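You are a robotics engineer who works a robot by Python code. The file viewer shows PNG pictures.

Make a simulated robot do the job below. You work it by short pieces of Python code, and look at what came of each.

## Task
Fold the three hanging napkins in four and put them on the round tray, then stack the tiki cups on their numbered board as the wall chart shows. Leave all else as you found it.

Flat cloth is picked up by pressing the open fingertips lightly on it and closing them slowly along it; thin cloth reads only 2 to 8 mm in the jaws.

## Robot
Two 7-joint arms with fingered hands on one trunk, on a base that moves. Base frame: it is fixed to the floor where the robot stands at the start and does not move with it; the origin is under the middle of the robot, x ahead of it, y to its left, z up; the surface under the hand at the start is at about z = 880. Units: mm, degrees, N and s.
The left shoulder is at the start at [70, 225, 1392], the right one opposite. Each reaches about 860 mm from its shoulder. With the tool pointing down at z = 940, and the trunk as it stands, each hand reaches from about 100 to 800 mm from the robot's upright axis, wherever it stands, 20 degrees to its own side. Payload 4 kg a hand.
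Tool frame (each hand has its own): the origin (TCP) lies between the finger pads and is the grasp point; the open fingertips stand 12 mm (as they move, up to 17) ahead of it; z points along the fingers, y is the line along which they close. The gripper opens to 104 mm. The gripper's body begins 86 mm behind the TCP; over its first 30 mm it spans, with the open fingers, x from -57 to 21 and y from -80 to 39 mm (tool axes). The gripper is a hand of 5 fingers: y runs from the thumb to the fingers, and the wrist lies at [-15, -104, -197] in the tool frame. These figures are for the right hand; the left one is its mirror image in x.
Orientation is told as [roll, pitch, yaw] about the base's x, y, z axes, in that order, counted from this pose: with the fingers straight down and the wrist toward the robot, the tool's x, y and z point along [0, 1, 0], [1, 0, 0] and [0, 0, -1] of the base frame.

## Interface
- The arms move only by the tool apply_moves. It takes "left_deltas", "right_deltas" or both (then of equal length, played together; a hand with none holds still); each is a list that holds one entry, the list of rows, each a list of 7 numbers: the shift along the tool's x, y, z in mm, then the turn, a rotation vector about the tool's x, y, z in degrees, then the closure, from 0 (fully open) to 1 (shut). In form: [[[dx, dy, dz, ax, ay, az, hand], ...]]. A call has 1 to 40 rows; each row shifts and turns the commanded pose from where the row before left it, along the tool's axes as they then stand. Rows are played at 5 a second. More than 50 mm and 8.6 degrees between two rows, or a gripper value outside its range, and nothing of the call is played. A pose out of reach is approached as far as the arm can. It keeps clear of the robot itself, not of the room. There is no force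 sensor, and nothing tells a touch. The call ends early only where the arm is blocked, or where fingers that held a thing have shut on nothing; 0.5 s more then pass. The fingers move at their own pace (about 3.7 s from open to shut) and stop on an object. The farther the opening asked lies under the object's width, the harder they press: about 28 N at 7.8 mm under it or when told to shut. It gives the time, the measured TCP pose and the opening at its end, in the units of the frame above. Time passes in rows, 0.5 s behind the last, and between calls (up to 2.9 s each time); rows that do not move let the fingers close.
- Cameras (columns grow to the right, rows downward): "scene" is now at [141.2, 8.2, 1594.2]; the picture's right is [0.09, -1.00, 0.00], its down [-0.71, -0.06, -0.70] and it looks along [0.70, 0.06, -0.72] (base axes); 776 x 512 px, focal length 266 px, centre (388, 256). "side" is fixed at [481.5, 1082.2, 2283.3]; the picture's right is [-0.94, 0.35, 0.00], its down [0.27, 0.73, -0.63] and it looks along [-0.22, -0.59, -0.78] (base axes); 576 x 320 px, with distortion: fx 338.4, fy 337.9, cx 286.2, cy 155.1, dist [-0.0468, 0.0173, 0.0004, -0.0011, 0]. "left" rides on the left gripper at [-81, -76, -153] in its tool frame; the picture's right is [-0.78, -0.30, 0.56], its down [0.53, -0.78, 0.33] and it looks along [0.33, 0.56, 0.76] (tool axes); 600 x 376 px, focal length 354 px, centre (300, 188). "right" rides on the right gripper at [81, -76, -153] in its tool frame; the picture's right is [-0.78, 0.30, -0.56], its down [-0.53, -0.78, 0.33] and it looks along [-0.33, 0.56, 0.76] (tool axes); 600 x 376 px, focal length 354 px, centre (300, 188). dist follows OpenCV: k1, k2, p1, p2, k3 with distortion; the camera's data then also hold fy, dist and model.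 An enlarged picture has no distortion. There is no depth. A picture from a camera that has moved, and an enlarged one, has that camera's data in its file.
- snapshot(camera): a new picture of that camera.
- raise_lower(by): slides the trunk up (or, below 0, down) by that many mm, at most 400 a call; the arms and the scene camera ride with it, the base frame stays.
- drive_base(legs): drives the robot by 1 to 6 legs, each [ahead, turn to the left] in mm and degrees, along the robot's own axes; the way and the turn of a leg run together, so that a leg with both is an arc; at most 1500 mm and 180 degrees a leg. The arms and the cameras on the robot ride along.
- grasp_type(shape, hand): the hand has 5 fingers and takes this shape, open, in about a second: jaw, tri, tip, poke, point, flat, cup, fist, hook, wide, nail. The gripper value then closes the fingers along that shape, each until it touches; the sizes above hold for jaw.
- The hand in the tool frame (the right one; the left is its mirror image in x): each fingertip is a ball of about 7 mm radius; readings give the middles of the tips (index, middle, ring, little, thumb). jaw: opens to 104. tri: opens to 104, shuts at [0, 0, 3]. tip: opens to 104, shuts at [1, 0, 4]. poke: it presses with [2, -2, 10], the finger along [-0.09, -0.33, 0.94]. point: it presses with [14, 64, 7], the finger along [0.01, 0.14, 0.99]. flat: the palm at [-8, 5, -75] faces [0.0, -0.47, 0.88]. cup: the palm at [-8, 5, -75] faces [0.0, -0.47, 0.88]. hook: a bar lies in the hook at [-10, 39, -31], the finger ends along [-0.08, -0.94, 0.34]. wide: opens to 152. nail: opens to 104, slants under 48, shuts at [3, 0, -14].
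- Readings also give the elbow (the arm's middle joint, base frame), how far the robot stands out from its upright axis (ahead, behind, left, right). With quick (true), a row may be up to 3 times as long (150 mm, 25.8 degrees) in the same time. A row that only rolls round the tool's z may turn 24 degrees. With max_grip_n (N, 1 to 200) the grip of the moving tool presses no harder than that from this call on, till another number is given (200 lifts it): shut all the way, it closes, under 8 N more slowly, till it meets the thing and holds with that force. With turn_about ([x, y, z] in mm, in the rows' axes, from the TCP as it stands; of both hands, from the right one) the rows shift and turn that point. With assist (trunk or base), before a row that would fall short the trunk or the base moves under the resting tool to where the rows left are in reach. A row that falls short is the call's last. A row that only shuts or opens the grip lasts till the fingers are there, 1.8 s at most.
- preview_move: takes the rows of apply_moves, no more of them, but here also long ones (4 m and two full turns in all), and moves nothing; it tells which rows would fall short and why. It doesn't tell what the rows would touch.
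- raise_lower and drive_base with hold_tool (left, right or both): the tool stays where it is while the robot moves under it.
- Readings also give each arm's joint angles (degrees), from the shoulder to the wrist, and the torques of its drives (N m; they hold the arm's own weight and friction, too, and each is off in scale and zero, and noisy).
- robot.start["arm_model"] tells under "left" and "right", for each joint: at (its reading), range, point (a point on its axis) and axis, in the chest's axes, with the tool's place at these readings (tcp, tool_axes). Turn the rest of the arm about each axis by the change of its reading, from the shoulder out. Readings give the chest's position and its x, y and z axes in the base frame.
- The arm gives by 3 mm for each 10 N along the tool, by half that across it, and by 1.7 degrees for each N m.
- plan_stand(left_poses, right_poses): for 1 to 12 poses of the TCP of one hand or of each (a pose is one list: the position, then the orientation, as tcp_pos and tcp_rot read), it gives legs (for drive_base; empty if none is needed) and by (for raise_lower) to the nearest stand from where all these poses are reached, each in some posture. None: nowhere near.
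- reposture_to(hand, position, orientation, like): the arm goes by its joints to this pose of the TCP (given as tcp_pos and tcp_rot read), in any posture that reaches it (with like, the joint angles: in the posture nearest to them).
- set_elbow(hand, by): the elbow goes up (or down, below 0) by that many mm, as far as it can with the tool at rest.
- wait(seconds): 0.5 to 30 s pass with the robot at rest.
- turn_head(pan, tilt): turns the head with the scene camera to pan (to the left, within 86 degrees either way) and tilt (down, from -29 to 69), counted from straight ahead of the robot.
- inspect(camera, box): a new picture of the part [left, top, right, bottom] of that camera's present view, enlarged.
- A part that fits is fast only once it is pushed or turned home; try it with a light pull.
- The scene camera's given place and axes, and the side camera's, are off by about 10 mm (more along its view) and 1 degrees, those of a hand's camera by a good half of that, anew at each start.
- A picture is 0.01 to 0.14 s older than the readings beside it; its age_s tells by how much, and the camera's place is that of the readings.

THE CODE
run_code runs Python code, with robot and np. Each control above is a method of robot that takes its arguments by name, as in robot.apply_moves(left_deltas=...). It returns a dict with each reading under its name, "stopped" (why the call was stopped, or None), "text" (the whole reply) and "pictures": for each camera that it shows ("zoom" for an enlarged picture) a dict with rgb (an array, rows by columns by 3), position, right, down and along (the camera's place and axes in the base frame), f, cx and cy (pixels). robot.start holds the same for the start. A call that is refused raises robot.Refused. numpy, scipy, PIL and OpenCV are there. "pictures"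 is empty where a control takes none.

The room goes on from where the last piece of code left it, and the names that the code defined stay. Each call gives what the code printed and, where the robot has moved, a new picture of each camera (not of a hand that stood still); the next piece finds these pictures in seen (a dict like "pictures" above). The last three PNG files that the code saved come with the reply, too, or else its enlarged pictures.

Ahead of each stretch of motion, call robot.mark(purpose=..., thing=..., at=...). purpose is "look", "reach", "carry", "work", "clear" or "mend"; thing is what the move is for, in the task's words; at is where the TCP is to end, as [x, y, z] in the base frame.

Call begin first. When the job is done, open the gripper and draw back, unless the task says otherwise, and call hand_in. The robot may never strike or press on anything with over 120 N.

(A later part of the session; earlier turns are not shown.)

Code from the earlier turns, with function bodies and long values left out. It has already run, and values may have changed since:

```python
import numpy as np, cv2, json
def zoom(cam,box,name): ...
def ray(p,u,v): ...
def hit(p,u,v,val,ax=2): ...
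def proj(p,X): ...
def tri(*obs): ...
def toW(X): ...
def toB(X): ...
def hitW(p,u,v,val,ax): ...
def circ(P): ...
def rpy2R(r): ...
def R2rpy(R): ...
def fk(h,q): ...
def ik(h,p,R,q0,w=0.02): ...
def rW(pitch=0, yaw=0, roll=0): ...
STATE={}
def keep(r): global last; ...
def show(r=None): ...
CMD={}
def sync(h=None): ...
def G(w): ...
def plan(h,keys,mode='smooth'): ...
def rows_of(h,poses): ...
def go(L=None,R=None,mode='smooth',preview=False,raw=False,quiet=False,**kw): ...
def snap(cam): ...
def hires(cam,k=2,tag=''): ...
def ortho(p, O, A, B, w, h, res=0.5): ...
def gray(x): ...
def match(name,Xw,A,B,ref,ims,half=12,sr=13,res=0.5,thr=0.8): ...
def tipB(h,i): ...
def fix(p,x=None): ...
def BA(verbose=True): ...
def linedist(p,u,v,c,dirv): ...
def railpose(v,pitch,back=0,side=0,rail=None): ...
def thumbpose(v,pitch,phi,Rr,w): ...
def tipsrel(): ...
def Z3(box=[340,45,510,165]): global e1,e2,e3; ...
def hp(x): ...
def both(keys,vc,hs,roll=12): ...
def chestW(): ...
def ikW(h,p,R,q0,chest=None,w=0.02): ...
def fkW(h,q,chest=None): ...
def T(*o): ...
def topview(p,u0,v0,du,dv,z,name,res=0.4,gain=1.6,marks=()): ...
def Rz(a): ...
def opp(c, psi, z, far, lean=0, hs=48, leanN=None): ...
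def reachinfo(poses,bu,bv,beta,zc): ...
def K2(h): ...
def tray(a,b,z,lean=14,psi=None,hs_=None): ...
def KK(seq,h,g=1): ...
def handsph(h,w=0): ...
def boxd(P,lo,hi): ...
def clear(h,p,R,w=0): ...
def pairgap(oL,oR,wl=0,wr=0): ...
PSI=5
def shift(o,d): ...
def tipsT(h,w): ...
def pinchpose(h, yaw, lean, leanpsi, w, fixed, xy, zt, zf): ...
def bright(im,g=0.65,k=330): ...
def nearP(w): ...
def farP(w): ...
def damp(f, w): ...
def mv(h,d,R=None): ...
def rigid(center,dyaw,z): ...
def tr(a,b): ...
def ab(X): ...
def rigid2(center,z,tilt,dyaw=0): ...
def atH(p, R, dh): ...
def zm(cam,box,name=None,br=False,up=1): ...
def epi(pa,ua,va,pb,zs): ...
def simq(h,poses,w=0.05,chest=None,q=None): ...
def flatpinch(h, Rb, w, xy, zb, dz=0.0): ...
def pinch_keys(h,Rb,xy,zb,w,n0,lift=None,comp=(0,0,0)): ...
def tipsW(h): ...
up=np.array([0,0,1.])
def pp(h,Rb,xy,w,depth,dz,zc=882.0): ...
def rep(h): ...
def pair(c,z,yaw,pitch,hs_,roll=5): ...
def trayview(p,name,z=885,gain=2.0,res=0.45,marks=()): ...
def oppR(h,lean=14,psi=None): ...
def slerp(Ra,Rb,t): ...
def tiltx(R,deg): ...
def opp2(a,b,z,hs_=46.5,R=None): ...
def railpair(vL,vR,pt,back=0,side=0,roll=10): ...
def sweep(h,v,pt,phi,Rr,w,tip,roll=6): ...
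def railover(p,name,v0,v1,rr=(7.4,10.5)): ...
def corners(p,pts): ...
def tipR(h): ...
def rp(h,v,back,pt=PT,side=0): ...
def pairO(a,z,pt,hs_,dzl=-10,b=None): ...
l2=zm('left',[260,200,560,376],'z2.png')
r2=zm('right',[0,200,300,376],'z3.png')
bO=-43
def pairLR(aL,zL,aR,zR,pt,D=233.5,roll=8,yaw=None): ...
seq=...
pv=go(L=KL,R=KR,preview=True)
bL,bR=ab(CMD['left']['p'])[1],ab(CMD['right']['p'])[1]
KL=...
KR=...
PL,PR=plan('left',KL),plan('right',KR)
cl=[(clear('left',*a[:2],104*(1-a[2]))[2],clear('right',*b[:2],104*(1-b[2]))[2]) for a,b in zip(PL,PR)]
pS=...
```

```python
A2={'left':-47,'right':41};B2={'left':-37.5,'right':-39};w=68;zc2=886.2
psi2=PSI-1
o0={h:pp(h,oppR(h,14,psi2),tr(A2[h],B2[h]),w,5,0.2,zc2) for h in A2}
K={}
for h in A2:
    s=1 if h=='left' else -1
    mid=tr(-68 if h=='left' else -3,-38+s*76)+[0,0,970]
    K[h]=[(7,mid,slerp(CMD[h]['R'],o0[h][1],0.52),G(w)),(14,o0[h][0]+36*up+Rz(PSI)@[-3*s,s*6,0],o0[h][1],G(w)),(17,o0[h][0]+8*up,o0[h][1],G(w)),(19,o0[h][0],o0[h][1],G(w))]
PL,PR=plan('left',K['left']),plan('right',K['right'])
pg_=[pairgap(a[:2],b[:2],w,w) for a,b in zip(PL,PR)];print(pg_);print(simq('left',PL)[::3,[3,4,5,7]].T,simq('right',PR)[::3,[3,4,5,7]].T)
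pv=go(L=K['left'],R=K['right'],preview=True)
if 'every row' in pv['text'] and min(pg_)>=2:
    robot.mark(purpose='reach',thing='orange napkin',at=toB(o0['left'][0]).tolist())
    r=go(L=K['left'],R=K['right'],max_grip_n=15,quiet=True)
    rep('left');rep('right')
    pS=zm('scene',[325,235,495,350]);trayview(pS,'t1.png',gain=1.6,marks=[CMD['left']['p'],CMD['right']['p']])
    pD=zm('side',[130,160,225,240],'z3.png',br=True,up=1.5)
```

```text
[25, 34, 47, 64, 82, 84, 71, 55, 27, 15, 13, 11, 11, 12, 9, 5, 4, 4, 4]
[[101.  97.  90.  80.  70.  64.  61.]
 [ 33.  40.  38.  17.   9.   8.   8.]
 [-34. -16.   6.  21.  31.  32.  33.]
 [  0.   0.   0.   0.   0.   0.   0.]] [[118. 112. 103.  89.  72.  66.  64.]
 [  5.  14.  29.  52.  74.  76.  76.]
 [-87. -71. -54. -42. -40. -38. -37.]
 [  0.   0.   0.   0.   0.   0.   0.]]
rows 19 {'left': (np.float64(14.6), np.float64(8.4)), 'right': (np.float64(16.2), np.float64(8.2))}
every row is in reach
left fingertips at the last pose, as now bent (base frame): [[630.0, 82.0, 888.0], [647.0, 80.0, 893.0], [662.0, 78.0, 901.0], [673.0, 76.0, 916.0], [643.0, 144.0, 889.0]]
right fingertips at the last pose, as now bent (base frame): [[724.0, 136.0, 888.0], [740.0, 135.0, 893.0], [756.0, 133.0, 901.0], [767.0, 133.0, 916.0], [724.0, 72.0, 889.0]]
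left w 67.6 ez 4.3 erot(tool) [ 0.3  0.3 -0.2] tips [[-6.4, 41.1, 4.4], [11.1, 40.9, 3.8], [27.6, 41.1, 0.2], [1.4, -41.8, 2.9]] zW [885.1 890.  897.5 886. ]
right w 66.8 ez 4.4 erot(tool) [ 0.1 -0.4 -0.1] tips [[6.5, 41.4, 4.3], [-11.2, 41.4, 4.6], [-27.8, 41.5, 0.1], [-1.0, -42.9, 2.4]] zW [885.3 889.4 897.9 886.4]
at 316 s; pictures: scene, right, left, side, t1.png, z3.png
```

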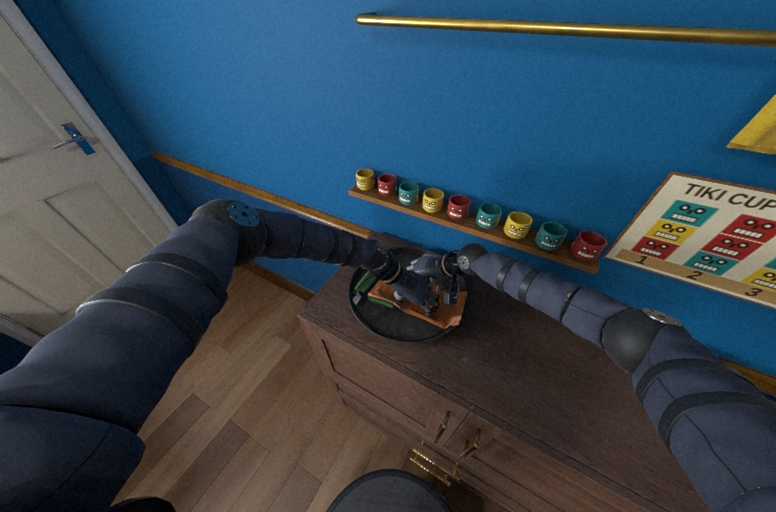

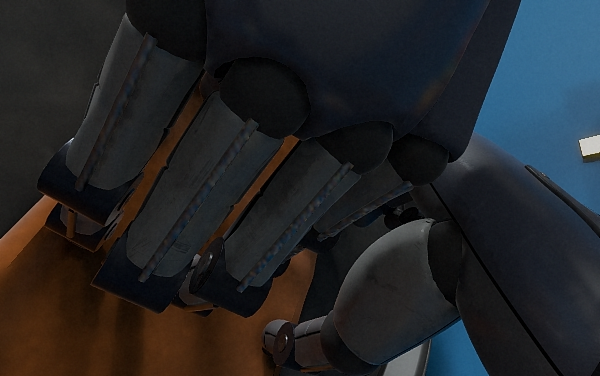

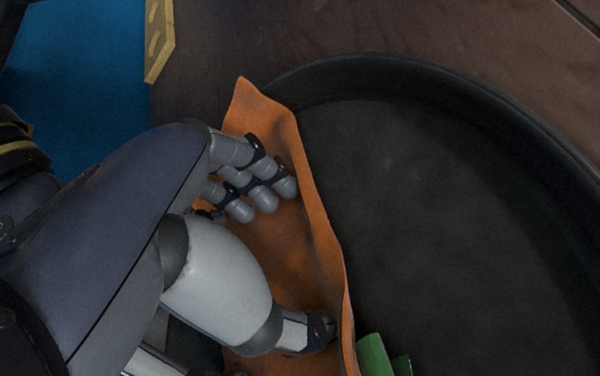

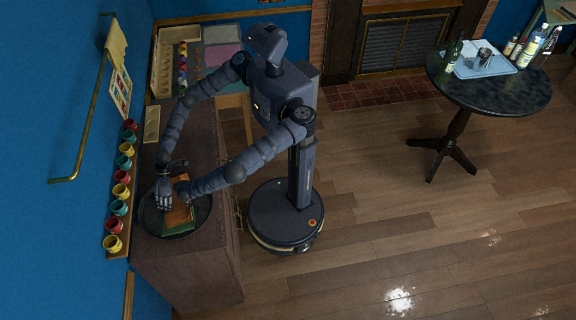

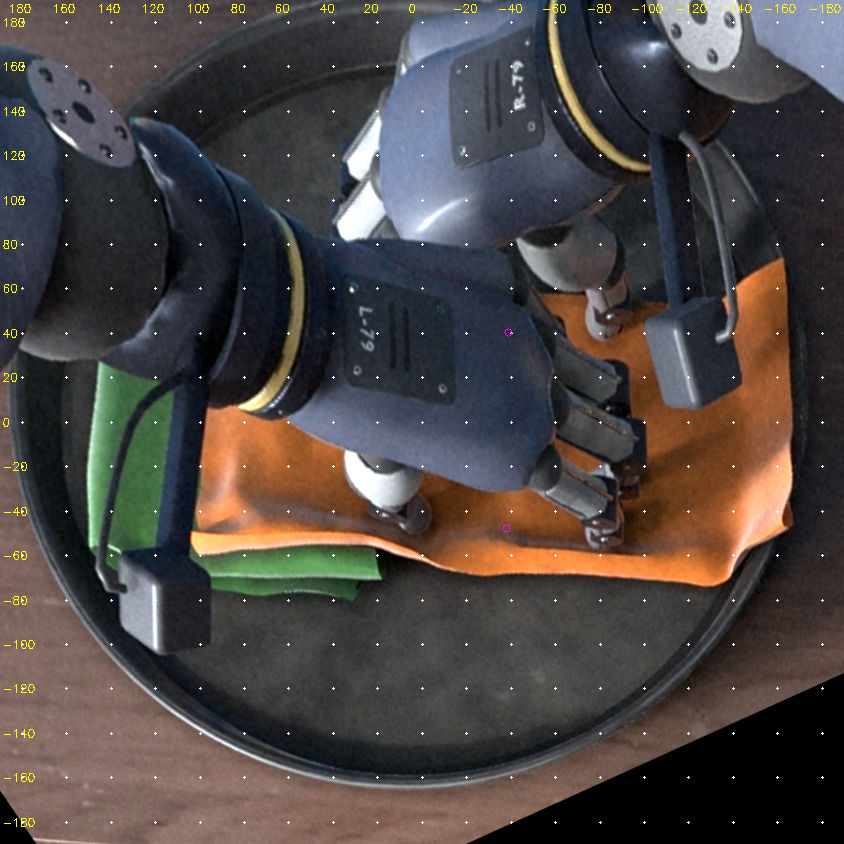

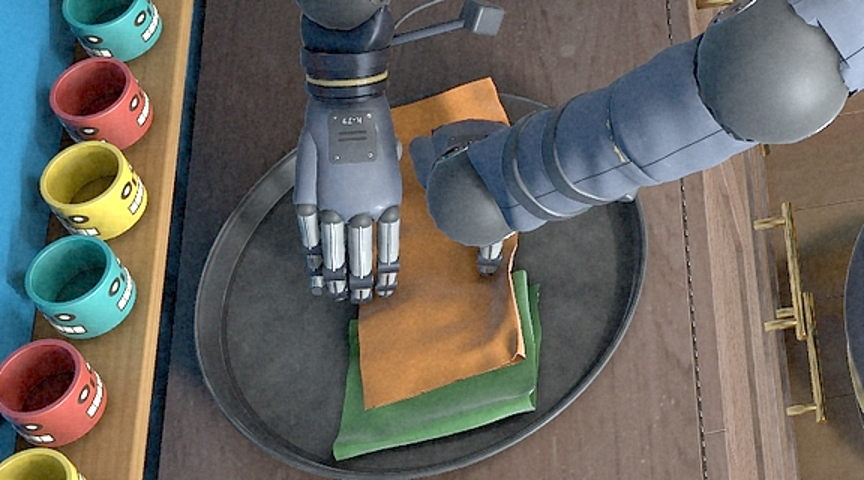

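```python
zc2=885.8
oa={h:pp(h,oppR(h,14,psi2),tr(A2[h],B2[h]),46,4.6,0.3,zc2) for h in A2}
o1={h:pp(h,oppR(h,14,psi2),tr(A2[h],B2[h]),28,5,1.8,zc2) for h in A2}
robot.mark(purpose='work',thing='orange napkin',at=toB(o1['left'][0]).tolist())
r=go(L=[(6,*oa['left'],G(46)),(11,*o1['left'],G(28))],R=[(6,*oa['right'],G(46)),(11,*o1['right'],G(28))],mode='lin',quiet=True)
rep('left');rep('right')
pS=zm('scene',[325,235,495,350]);trayview(pS,'t1.png',gain=1.6,marks=[CMD['left']['p'],CMD['right']['p']])
zm('left',[160,140,430,350],'z2.png',br=True);pD=zm('side',[130,160,225,240],'z3.png',br=True,up=1.5)
```

```text
left w 21.6 ez 3.2 erot(tool) [ 0.1  0.1 -0.3] tips [[-6.2, 13.5, 2.2], [10.4, 17.0, 3.0], [27.5, 15.1, -0.1], [-1.4, -8.2, -0.1]] zW [885.9 889.5 896.4 887.2]
right w 22.9 ez 3.8 erot(tool) [-0.3 -0.4 -0.3] tips [[5.5, 15.9, 3.2], [-10.9, 19.0, 2.4], [-28.4, 16.5, -0.2], [0.2, -9.0, 0.4]] zW [886.  891.1 897.7 887.5]
at 320 s; pictures: scene, right, left, side, t1.png, z2.png, z3.png
```

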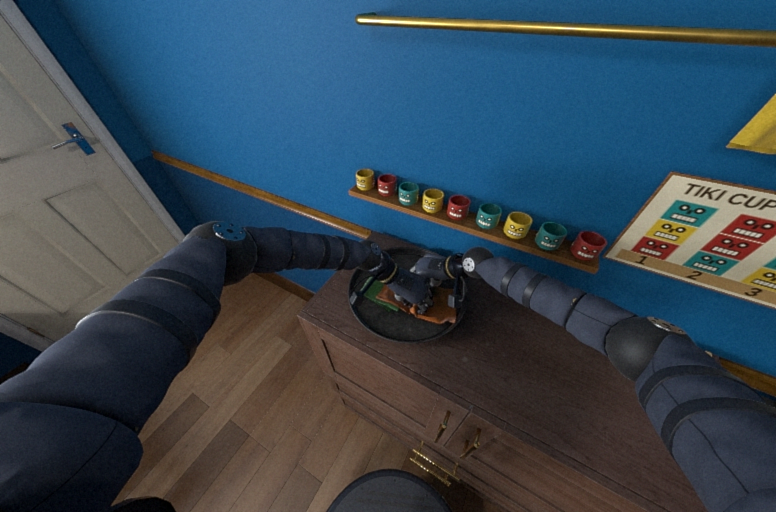

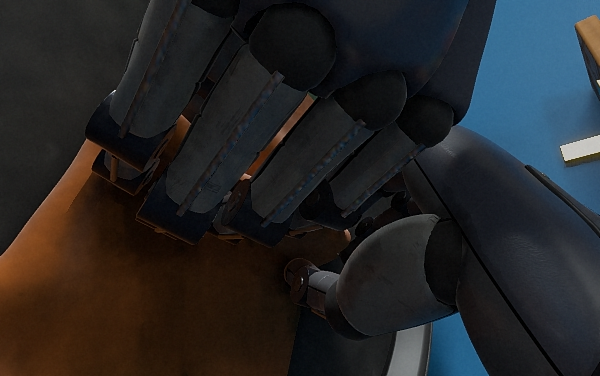

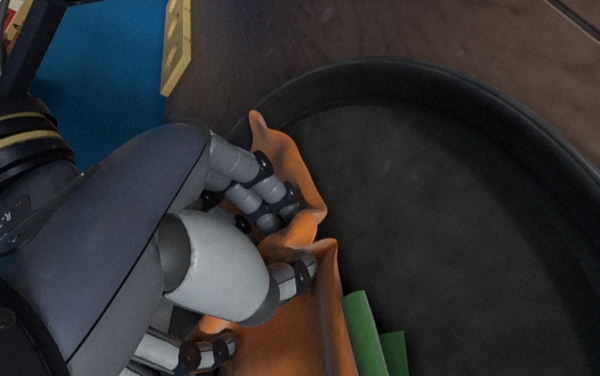

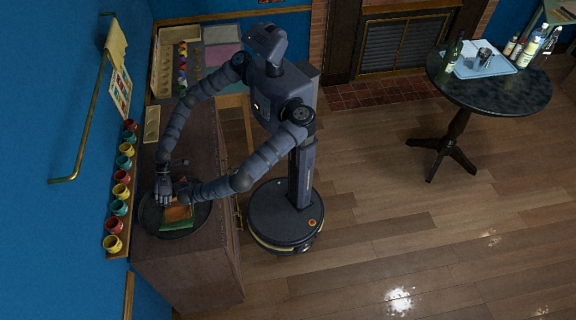

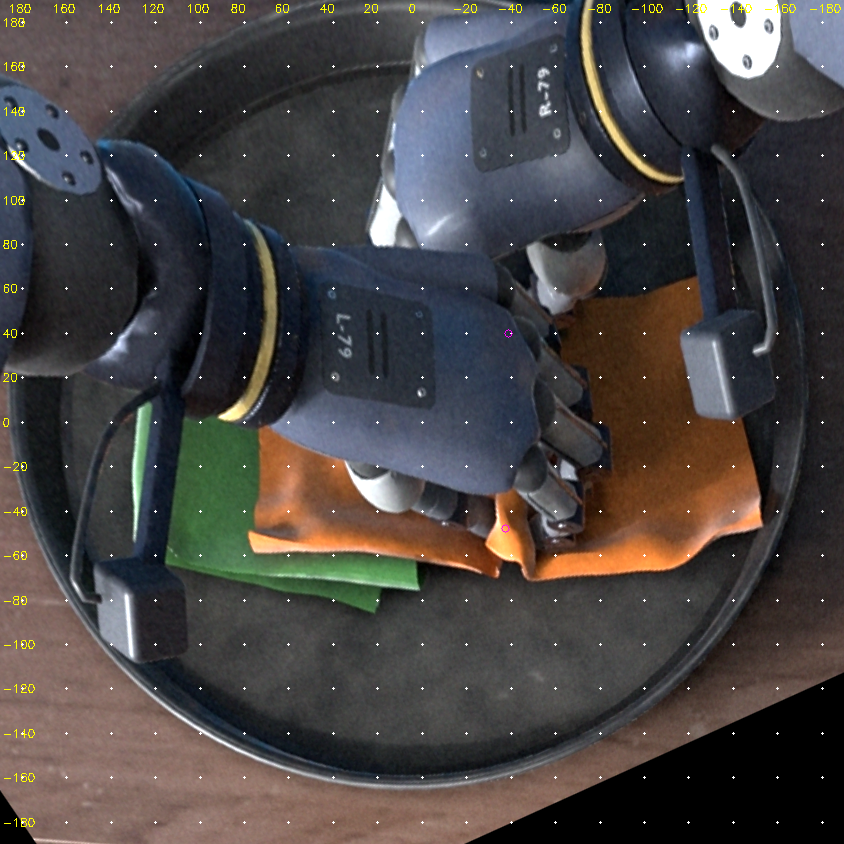

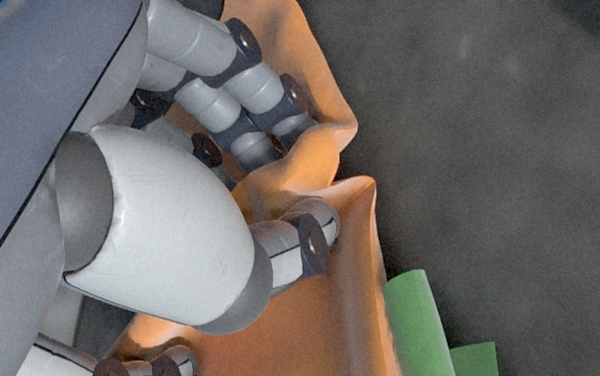

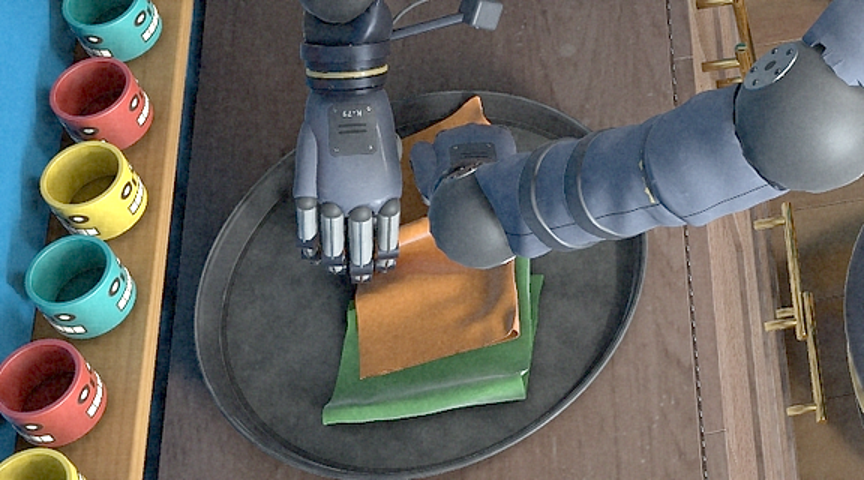

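```python
K={};RH={h:CMD[h]['R'] for h in A2};P0={h:CMD[h]['p'].copy() for h in A2}
for h,dg in (('left',4.5),('right',4.5)):
    p=P0[h];R1=tiltx(RH[h],dg)
    K[h]=[(5,p,R1,1),(8,p+1*up,R1,1),(11,p+10*up,R1,1),(15,p+42*up,RH[h],1)]
robot.mark(purpose='work',thing='orange napkin',at=toB(K['left'][-1][1]).tolist())
r=go(L=K['left'],R=K['right'],mode='lin',quiet=True)
rep('left');rep('right')
def plies(h):
    t=STATE[h]['tips'];return np.linalg.norm(t[0]-t[4]).round(1),np.linalg.norm(t[1]-t[4]).round(1)
print(plies('left'),plies('right'))
pS=zm('scene',[325,235,495,350]);trayview(pS,'t1.png',gain=1.6,marks=[CMD['left']['p'],CMD['right']['p']])
zm('left',[160,140,430,350],'z2.png',br=True);pD=zm('side',[130,160,225,240],'z3.png',br=True,up=1.5)
```

```text
left w 6.2 ez -0.1 erot(tool) [ 0.1 -0.2  0. ] tips [[-6.8, 10.8, 4.0], [10.7, 10.7, 4.0], [27.6, 7.2, 0.1], [0.3, -3.3, 1.0]] zW [922.4 926.6 934.1 925.7]
right w 7.3 ez 0.4 erot(tool) [ 0.2 -0.3  0.1] tips [[5.8, 10.6, 4.6], [-11.0, 12.7, 4.3], [-28.4, 6.5, 0.0], [-0.3, -3.4, 0.9]] zW [922.5 927.2 935.  926.3]
(np.float64(16.1), np.float64(17.7)) (np.float64(15.7), np.float64(19.6))
at 323 s; pictures: scene, right, left, side, t1.png, z2.png, z3.png
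```

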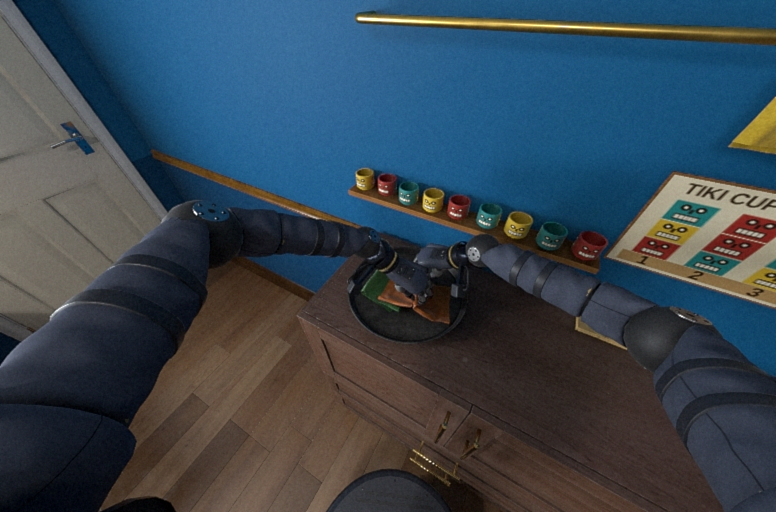

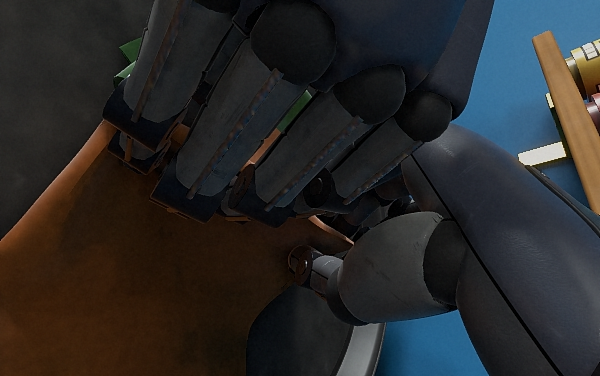

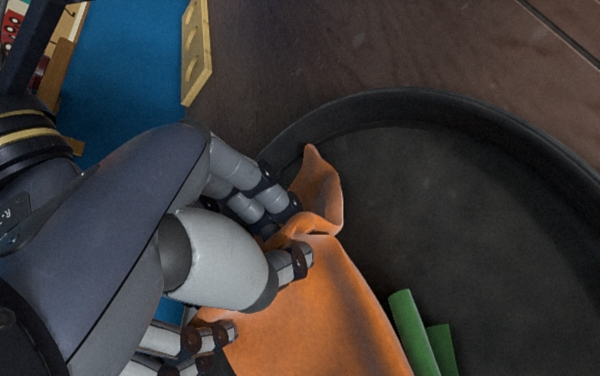

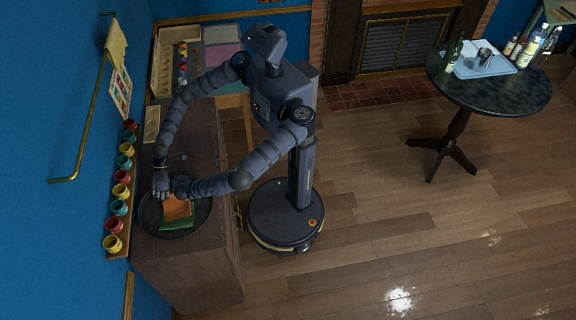

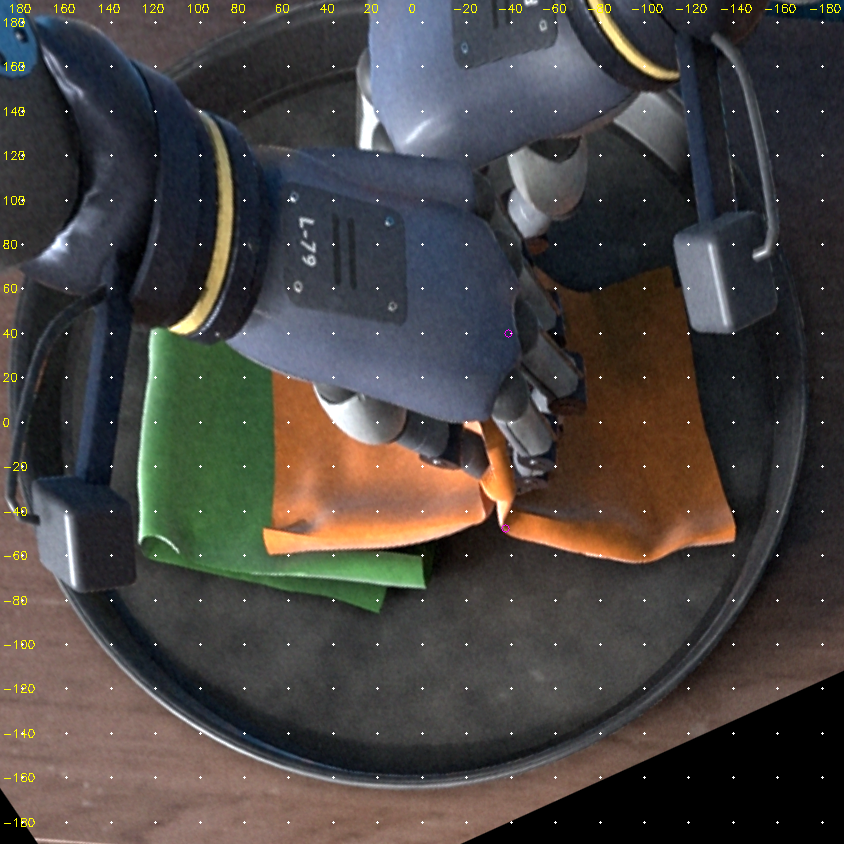

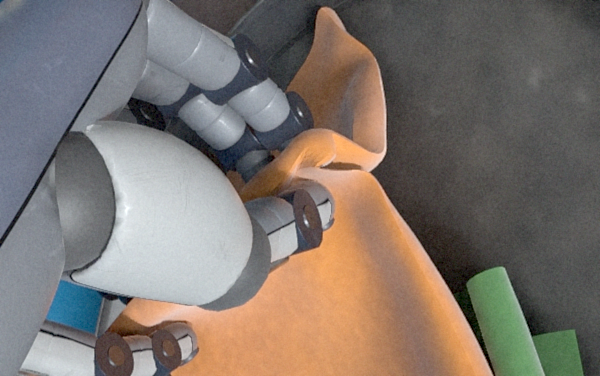

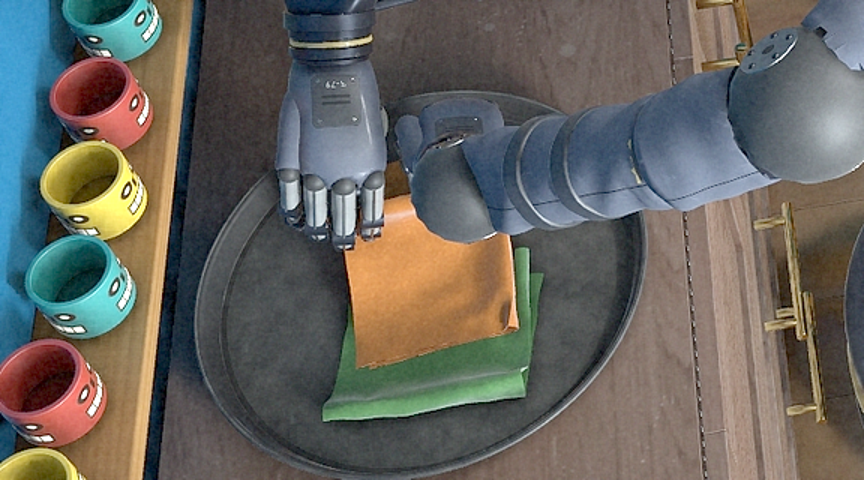

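```python
def opp3(a,b,z,R=None,hs_=44,psi=None):
    R=R or RH;c=tr(a,b)+[0,0,z];d=Rz(psi2 if psi is None else psi)@[1,0,0]
    return {'left':(c-hs_*d,R['left']),'right':(c+hs_*d,R['right'])}
print(ab(CMD['left']['p']),ab(CMD['right']['p']))
seq=[(6,opp3(-4,-30,992,hs_=44.3)),(10,opp3(-4,-24,1022,hs_=44.6))]
print([clear('right',*o['right']) for n,o in seq])
robot.mark(purpose='work',thing='orange napkin',at=toB(seq[-1][1]['left'][0]).tolist())
r=go(L=KK(seq,'left'),R=KK(seq,'right'),quiet=True);print(plies('left'),plies('right'));show()
pS=zm('scene',[355,230,465,325],'z1.png',br=True)
pl=zm('left',[200,160,480,376],'z2.png',br=True);pD=zm('side',[135,160,215,235],'z3.png',br=True,up=1.5)
```

```text
[-47.9 -37.5 934. ] [ 40.1 -38.9 934. ]
[(58, 121, 129), (54, 122, 152)]
(np.float64(16.1), np.float64(16.8)) (np.float64(14.7), np.float64(20.3))
t 325.6 stopped None
left W [ 609.   231.5 1022.3] rpyW [ 13.9  -5.5 -87.4] w 6.2 q [  96.   18. -124.   74.  -21.   40.   79.] tips [[-6.8, 10.8, 4.0], [10.6, 9.9, 2.8], [0.3, -3.3, 1.0]]
right W [ 697.8  238.5 1022.4] rpyW [-14.4  -5.4  95.3] w 7.3 q [ 70.  28. -79.  77.  79. -43. -30.] tips [[5.8, 10.6, 4.6], [-11.0, 12.7, 4.3], [1.4, -3.0, 1.0]]
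chest W [  90.7    7.9 1325.8] hdg 24.509999999999998
at 326 s; pictures: scene, right, left, side, z1.png, z2.png, z3.png
```

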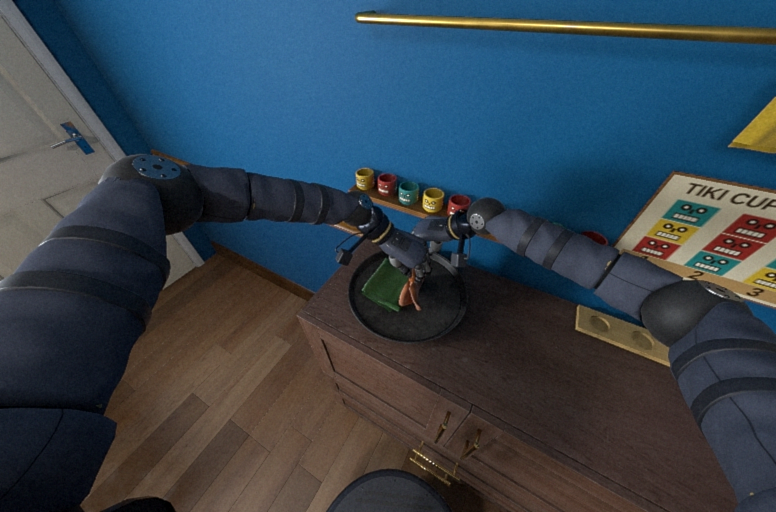

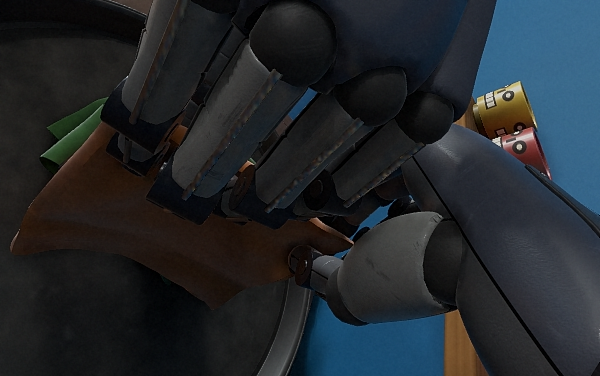

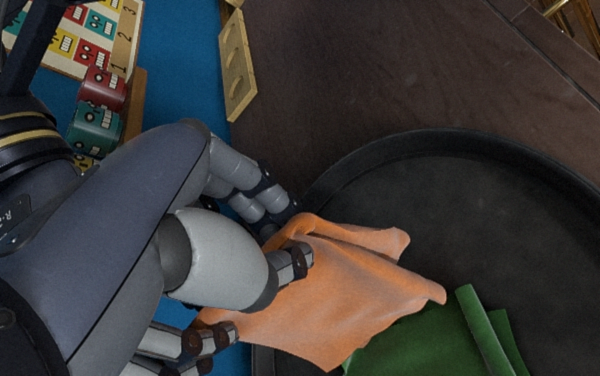

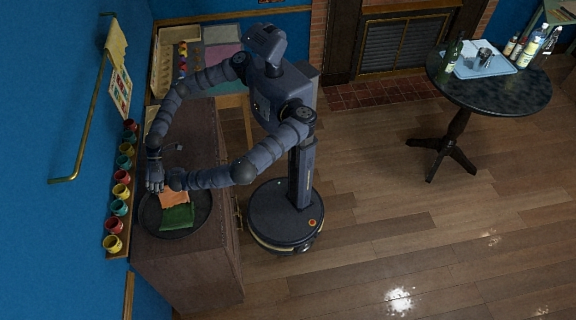

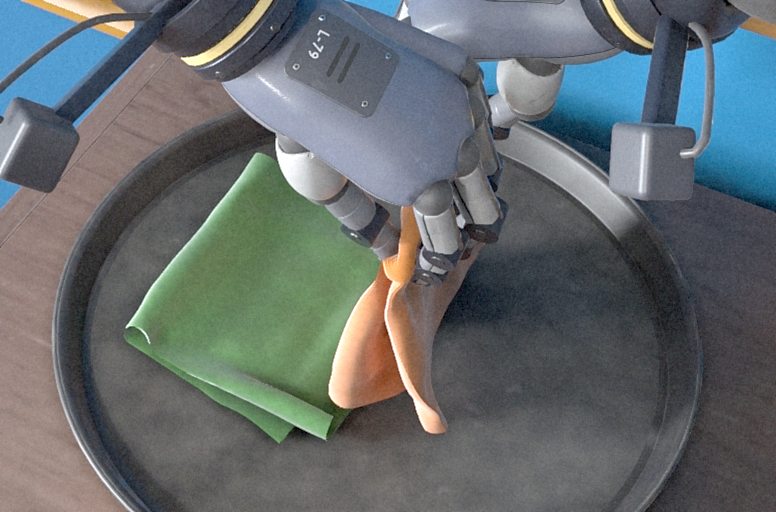

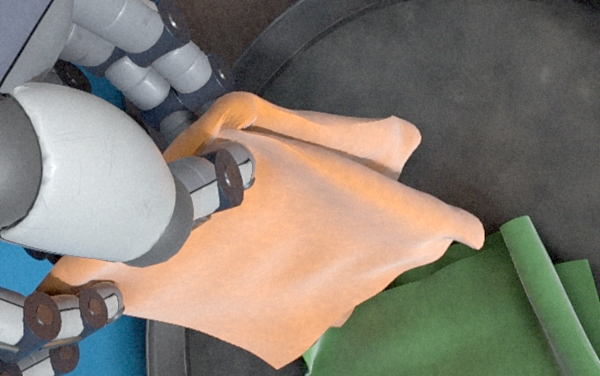

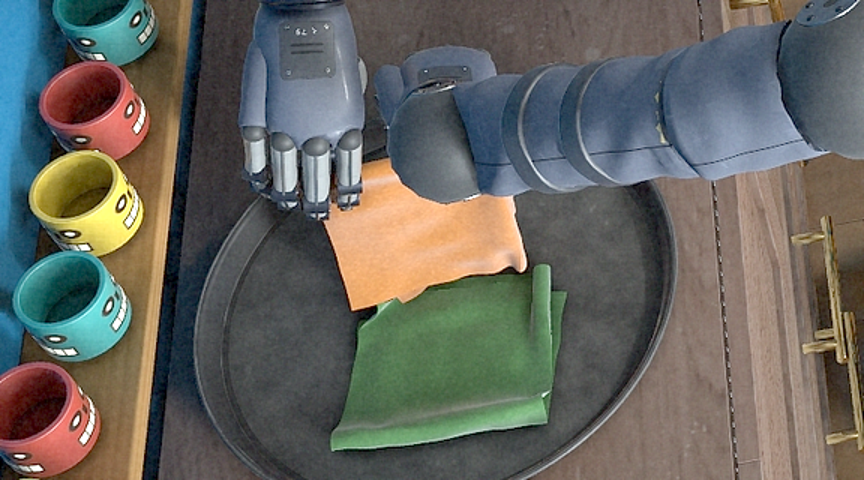

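```python
RL2=tiltx(RH['left'],-3)
path=[(4,(22,-25,1020)),(6,(28,-13,1006)),(9,(30,16,978)),(12,(30,49,949)),(15,(30,78,927)),(17,(30,95,917))]
seq=[(n,opp3(a,b,z,R={'left':slerp(RH['left'],RL2,min(1,n/10)),'right':RH['right']},hs_=44.6)) for n,(a,b,z) in path]
KL,KR=KK(seq,'left'),KK(seq,'right')
PL,PR=plan('left',KL),plan('right',KR)
cl=[(clear('left',*a[:2])[2],clear('right',*b[:2]),pairgap(a[:2],b[:2])) for a,b in zip(PL,PR)];print(cl[2::2])
print(simq('right',PR)[::4,[1,3,7]].T,simq('left',PL)[::4,[1,3,4,5,7]].T)
pv=go(L=KL,R=KR,preview=True)
```

```text
[(158, (34, 101, 139), 8), (159, (27, 92, 129), 7), (159, (28, 91, 114), 7), (136, (33, 91, 96), 7), (107, (36, 93, 77), 7), (81, (38, 95, 57), 7), (59, (40, 97, 40), 7), (42, (43, 98, 25), 7)]
[[ 28.  25.  16.   4. -13.]
 [ 76.  68.  56.  38.   8.]
 [  0.   0.   0.   0.   3.]] [[ 17.  14.  14.  15.  15.]
 [ 73.  64.  58.  49.  39.]
 [-21. -21. -22. -21. -20.]
 [ 40.  44.  47.  51.  57.]
 [  0.   0.   0.   0.   0.]]
rows 17 {'left': (np.float64(15.1), np.float64(0.3)), 'right': (np.float64(15.1), np.float64(0.0))}
right hand would fall short: row 17 (row 17: the arm is stretched; short by 5.0 mm and 0.0 degrees; the last pose is in reach with the trunk moved by -50.0 mm; with assist the robot looks for a place from which the rows are in reach)
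left fingertips at the last pose, as now bent (base frame): [[676.0, 232.0, 912.0], [692.0, 231.0, 917.0], [708.0, 234.0, 924.0], [720.0, 231.0, 940.0], [683.0, 247.0, 916.0]]
right fingertips at the last pose, as now bent (base frame): [[767.0, 246.0, 913.0], [783.0, 246.0, 917.0], [798.0, 239.0, 925.0], [809.0, 239.0, 940.0], [770.0, 232.0, 916.0]]
at 330 s; pictures: scene, side
```

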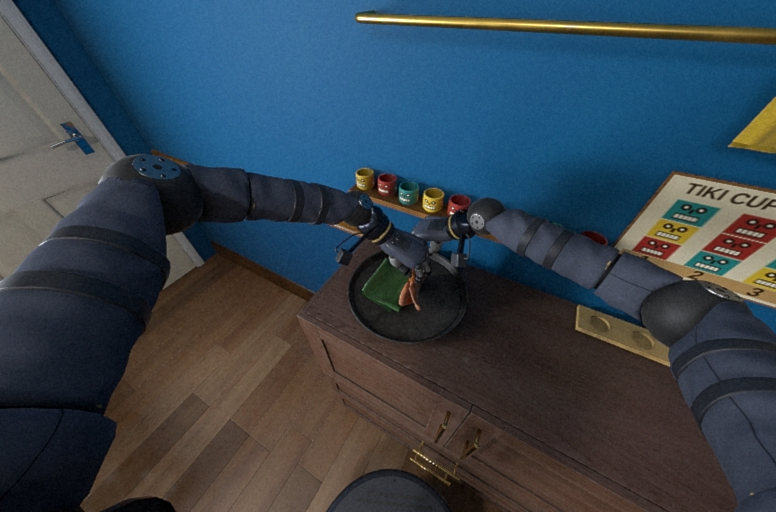

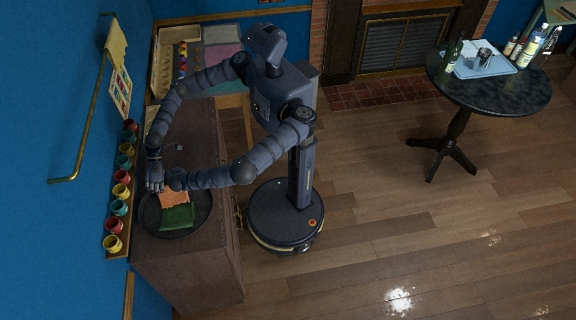

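```python
robot.mark(purpose='carry',thing='orange napkin',at=toB(KL[-1][1]).tolist())
r=keep(robot.raise_lower(by=-50,hold_tool='both'));sync();show()
KL,KR=KK(seq,'left'),KK(seq,'right')
RRb=tiltx(RH['right'],4);RLb=tiltx(RH['left'],-9)
rel=[(3,(30,101,917,15)),(5,(30,114,918,24)),(8,(28,134,927,26)),(11,(20,122,975,28))]
def relkeys(n0):
    A=[];B=[]
    for n,(a,b,z,w_) in rel:
        t=min(1,n/6);o=opp3(a,b,z,R={'left':slerp(RL2,RLb,t),'right':slerp(RH['right'],RRb,t)},hs_=44.6+(2 if n>8 else 0));A.append((n0+n,*o['left'],G(w_)));B.append((n0+n,*o['right'],G(w_)))
    return A,B
A_,B_=relkeys(17)
PL,PR=plan('left',KL+A_),plan('right',KR+B_)
print([(clear('left',*a[:2],104*(1-a[2]))[2],clear('right',*b[:2],104*(1-b[2]))[::2],pairgap(a[:2],b[:2],20,20)) for a,b in zip(PL,PR)][16:])
pv=go(L=KL+A_,R=KR+B_,preview=True)
```

```text
t 331.4 stopped None
left W [ 608.9  230.9 1022.9] rpyW [ 13.9  -5.6 -87.5] w 6.2 q [ 103.   19. -124.   77.  -20.   42.   82.] tips [[-6.8, 10.8, 4.0], [10.6, 9.9, 2.8], [0.3, -3.3, 1.0]]
right W [ 697.7  238.5 1023. ] rpyW [-14.4  -5.5  95.3] w 7.3 q [ 74.  29. -78.  80.  81. -48. -28.] tips [[5.8, 10.6, 4.6], [-11.0, 12.7, 4.3], [1.4, -3.0, 1.0]]
chest W [  90.8    8.  1275.6] hdg 24.509999999999998
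[(42, (43, 25), 7), (38, (43, 22), 7), (35, (43, 20), 6), (31, (43, 18), 6), (26, (43, 15), 6), (21, (44, 10), 6), (18, (44, 9), 6), (15, (45, 8), 6), (16, (46, 12), 6), (29, (47, 26), 7), (50, (49, 47), 9), (64, (49, 61), 10)]
rows 28 {'left': (np.float64(22.0), np.float64(1.2)), 'right': (np.float64(21.8), np.float64(0.8))}
right hand would fall short: row 24 (row 24: the arm is stretched; short by 8.0 mm and 0.0 degrees; another posture of the arm reaches the last pose; with assist the robot looks for a place from which the rows are in reach)
left fingertips at the last pose, as now bent (base frame): [[666.0, 261.0, 968.0], [683.0, 261.0, 974.0], [699.0, 263.0, 981.0], [710.0, 258.0, 996.0], [673.0, 276.0, 974.0]]
right fingertips at the last pose, as now bent (base frame): [[760.0, 274.0, 971.0], [776.0, 273.0, 975.0], [792.0, 266.0, 982.0], [802.0, 265.0, 997.0], [763.0, 259.0, 972.0]]
at 332 s; pictures: scene, side
```

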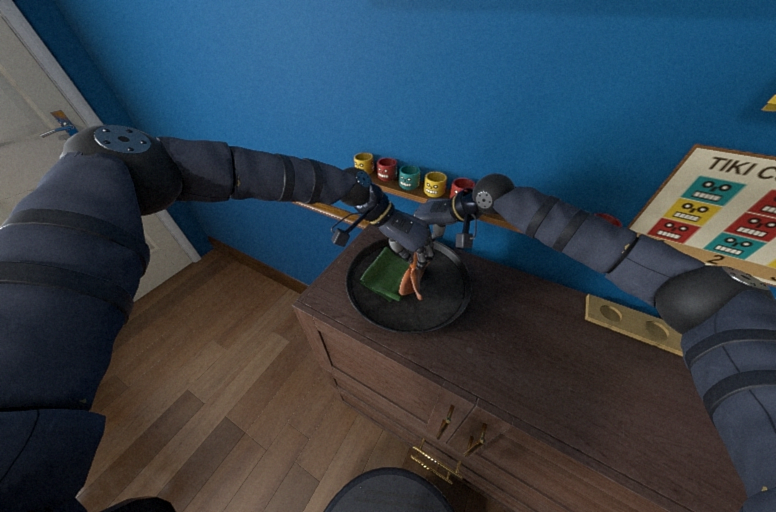

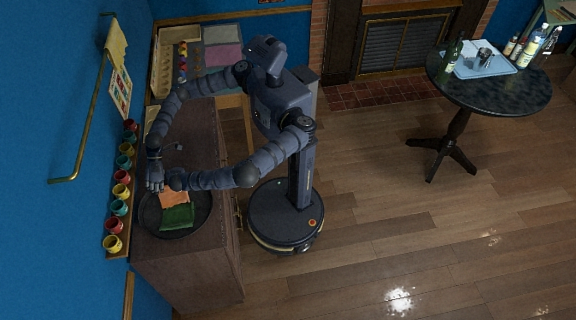

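```python
robot.mark(purpose='carry',thing='orange napkin',at=toB(KL[-1][1]).tolist())
r=go(L=KL,R=KR)
SB=[320,225,495,345]
pS=zm('scene',SB);trayview(pS,'t1.png',gain=1.6,marks=[CMD['left']['p'],CMD['right']['p']])
pl=zm('left',[160,100,460,350],'z2.png',br=True);pD=zm('side',[130,165,225,245],'z3.png',br=True,up=1.5)
```

```text
left err [-0.5  0.7 -0.6] [ 0.2 -0.3  0.1]
right err [-1.   0.1 -1. ] [-0.1  0.1  0.3]
t 335.8 stopped None
left W [631.6 353.8 916.4] rpyW [ 14.3  -2.5 -86.6] w 6.2 q [  86.   19. -122.   49.  -22.   55.   65.] tips [[-6.8, 10.8, 4.0], [10.6, 9.9, 2.8], [0.3, -3.3, 1.0]]
right W [720.1 359.4 916. ] rpyW [-14.   -5.5  95.7] w 7.3 q [ 69.  -3. -76.  29.  92. -40. -58.] tips [[5.8, 10.6, 4.6], [-11.0, 12.7, 4.3], [1.4, -3.0, 1.0]]
chest W [  90.8    7.6 1276.3] hdg 24.509999999999998
at 337 s; pictures: scene, right, left, side, t1.png, z2.png, z3.png
```

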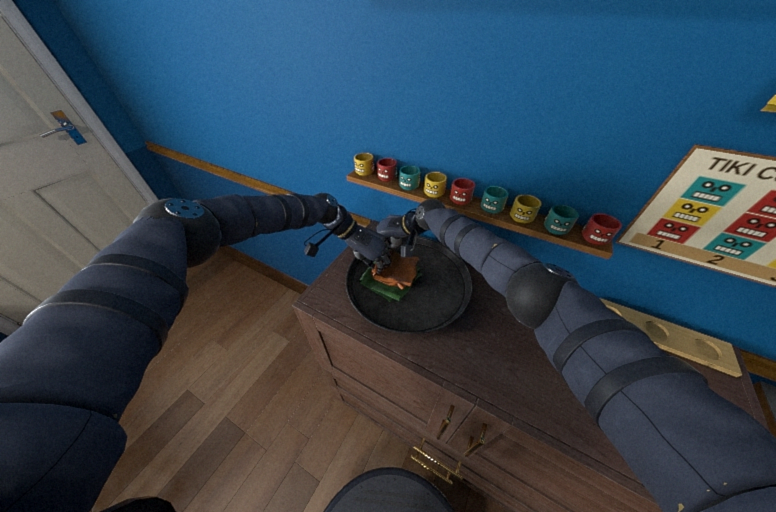

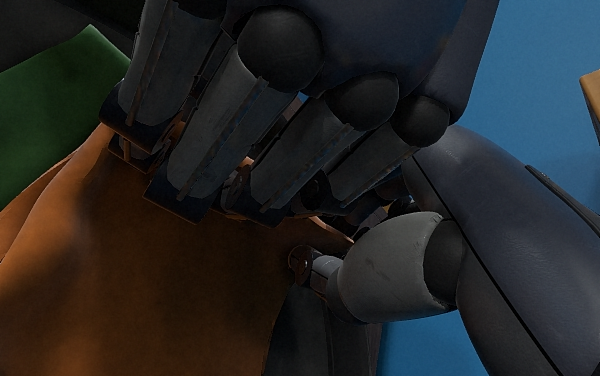

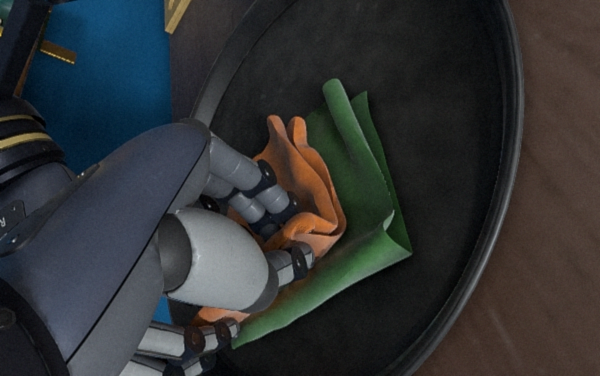

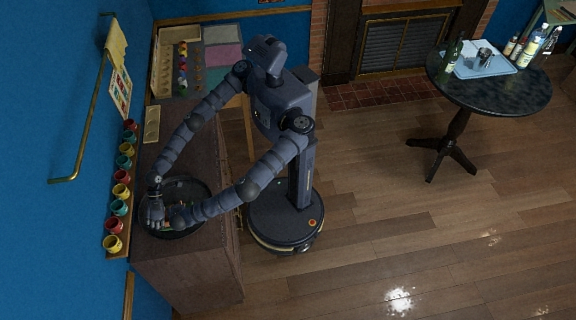

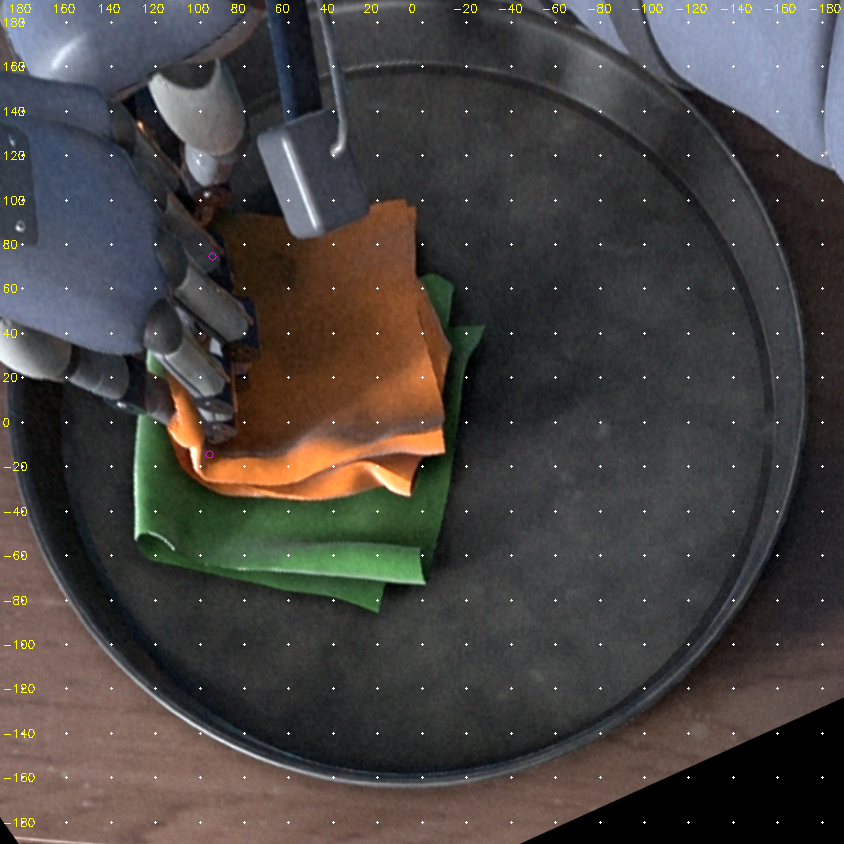

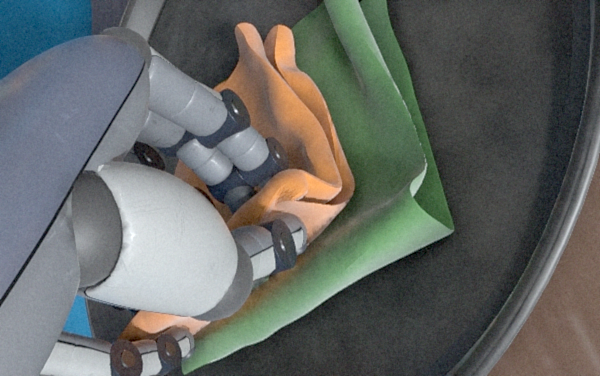

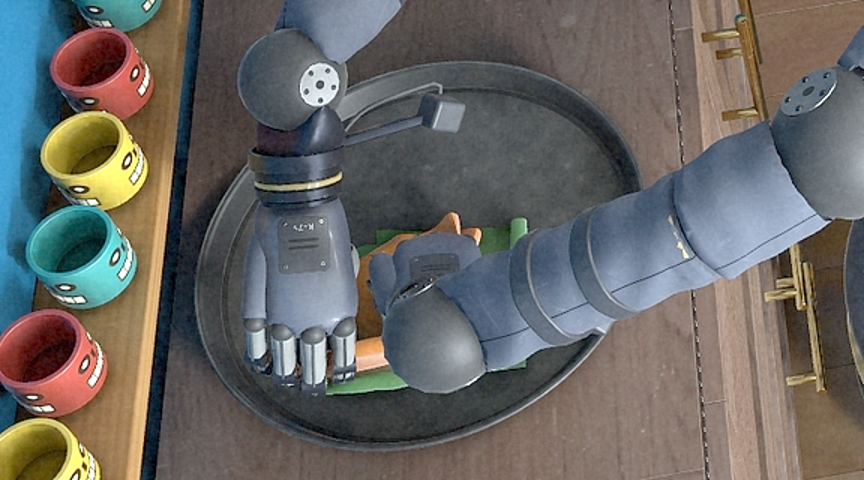

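```python
RRb=tiltx(RH['right'],11)
rel=[(3,(30,101,916,15)),(5,(30,114,917,24)),(8,(27,134,928,26)),(11,(18,120,980,28))]
A_,B_=relkeys(0)
PL,PR=plan('left',A_),plan('right',B_)
cl=[(clear('left',*a[:2],104*(1-a[2]))[2],clear('right',*b[:2],104*(1-b[2]))[2],pairgap(a[:2],b[:2],20,20)) for a,b in zip(PL,PR)];print(cl)
pv=go(L=A_,R=B_,preview=True)
if 'every row' in pv['text'] and min(min(c) for c in cl)>=3:
    robot.mark(purpose='clear',thing='orange napkin',at=toB(A_[-1][1]).tolist())
    r=go(L=A_,R=B_)
    pS=zm('scene',SB);trayview(pS,'t1.png',gain=1.6,z=895)
    pl=zm('left',[160,100,460,350],'z2.png',br=True);pD=zm('side',[130,165,225,245],'z3.png',br=True,up=1.5)
```

```text
[(38, 23, 7), (35, 21, 8), (31, 19, 8), (25, 16, 8), (20, 11, 7), (18, 10, 7), (15, 11, 7), (17, 15, 7), (31, 31, 8), (54, 54, 10), (69, 70, 11)]
rows 11 {'left': (np.float64(23.9), np.float64(1.1)), 'right': (np.float64(23.6), np.float64(2.1))}
every row is in reach
left fingertips at the last pose, as now bent (base frame): [[664.0, 260.0, 973.0], [680.0, 259.0, 979.0], [696.0, 261.0, 986.0], [708.0, 257.0, 1001.0], [670.0, 274.0, 979.0]]
right fingertips at the last pose, as now bent (base frame): [[757.0, 272.0, 977.0], [774.0, 272.0, 982.0], [789.0, 264.0, 988.0], [799.0, 262.0, 1003.0], [761.0, 257.0, 977.0]]
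left err [-1.2  1.2 -1.3] [ 0.1 -0.3  0.4]
right err [-0.6 -0.2 -0.3] [-0.1 -0.   0.1]
t 342.9 stopped None
left W [614.8 378.  978.7] rpyW [ 14.3   3.2 -84.8] w 29.6 q [  98.   24. -127.   63.  -26.   52.   74.] tips [[-6.6, 20.9, 3.3], [11.5, 20.5, 3.7], [0.2, -22.5, 3.5]]
right W [708.3 383.2 979.7] rpyW [-14.6 -16.1  98.3] w 28.1 q [ 74.   4. -83.  42. 107. -33. -58.] tips [[6.9, 20.3, 4.0], [-11.5, 20.9, 3.4], [-0.1, -22.0, 2.8]]
chest W [  90.7    8.1 1276.3] hdg 24.509999999999998
at 343 s; pictures: scene, right, left, side, t1.png, z2.png, z3.png
```

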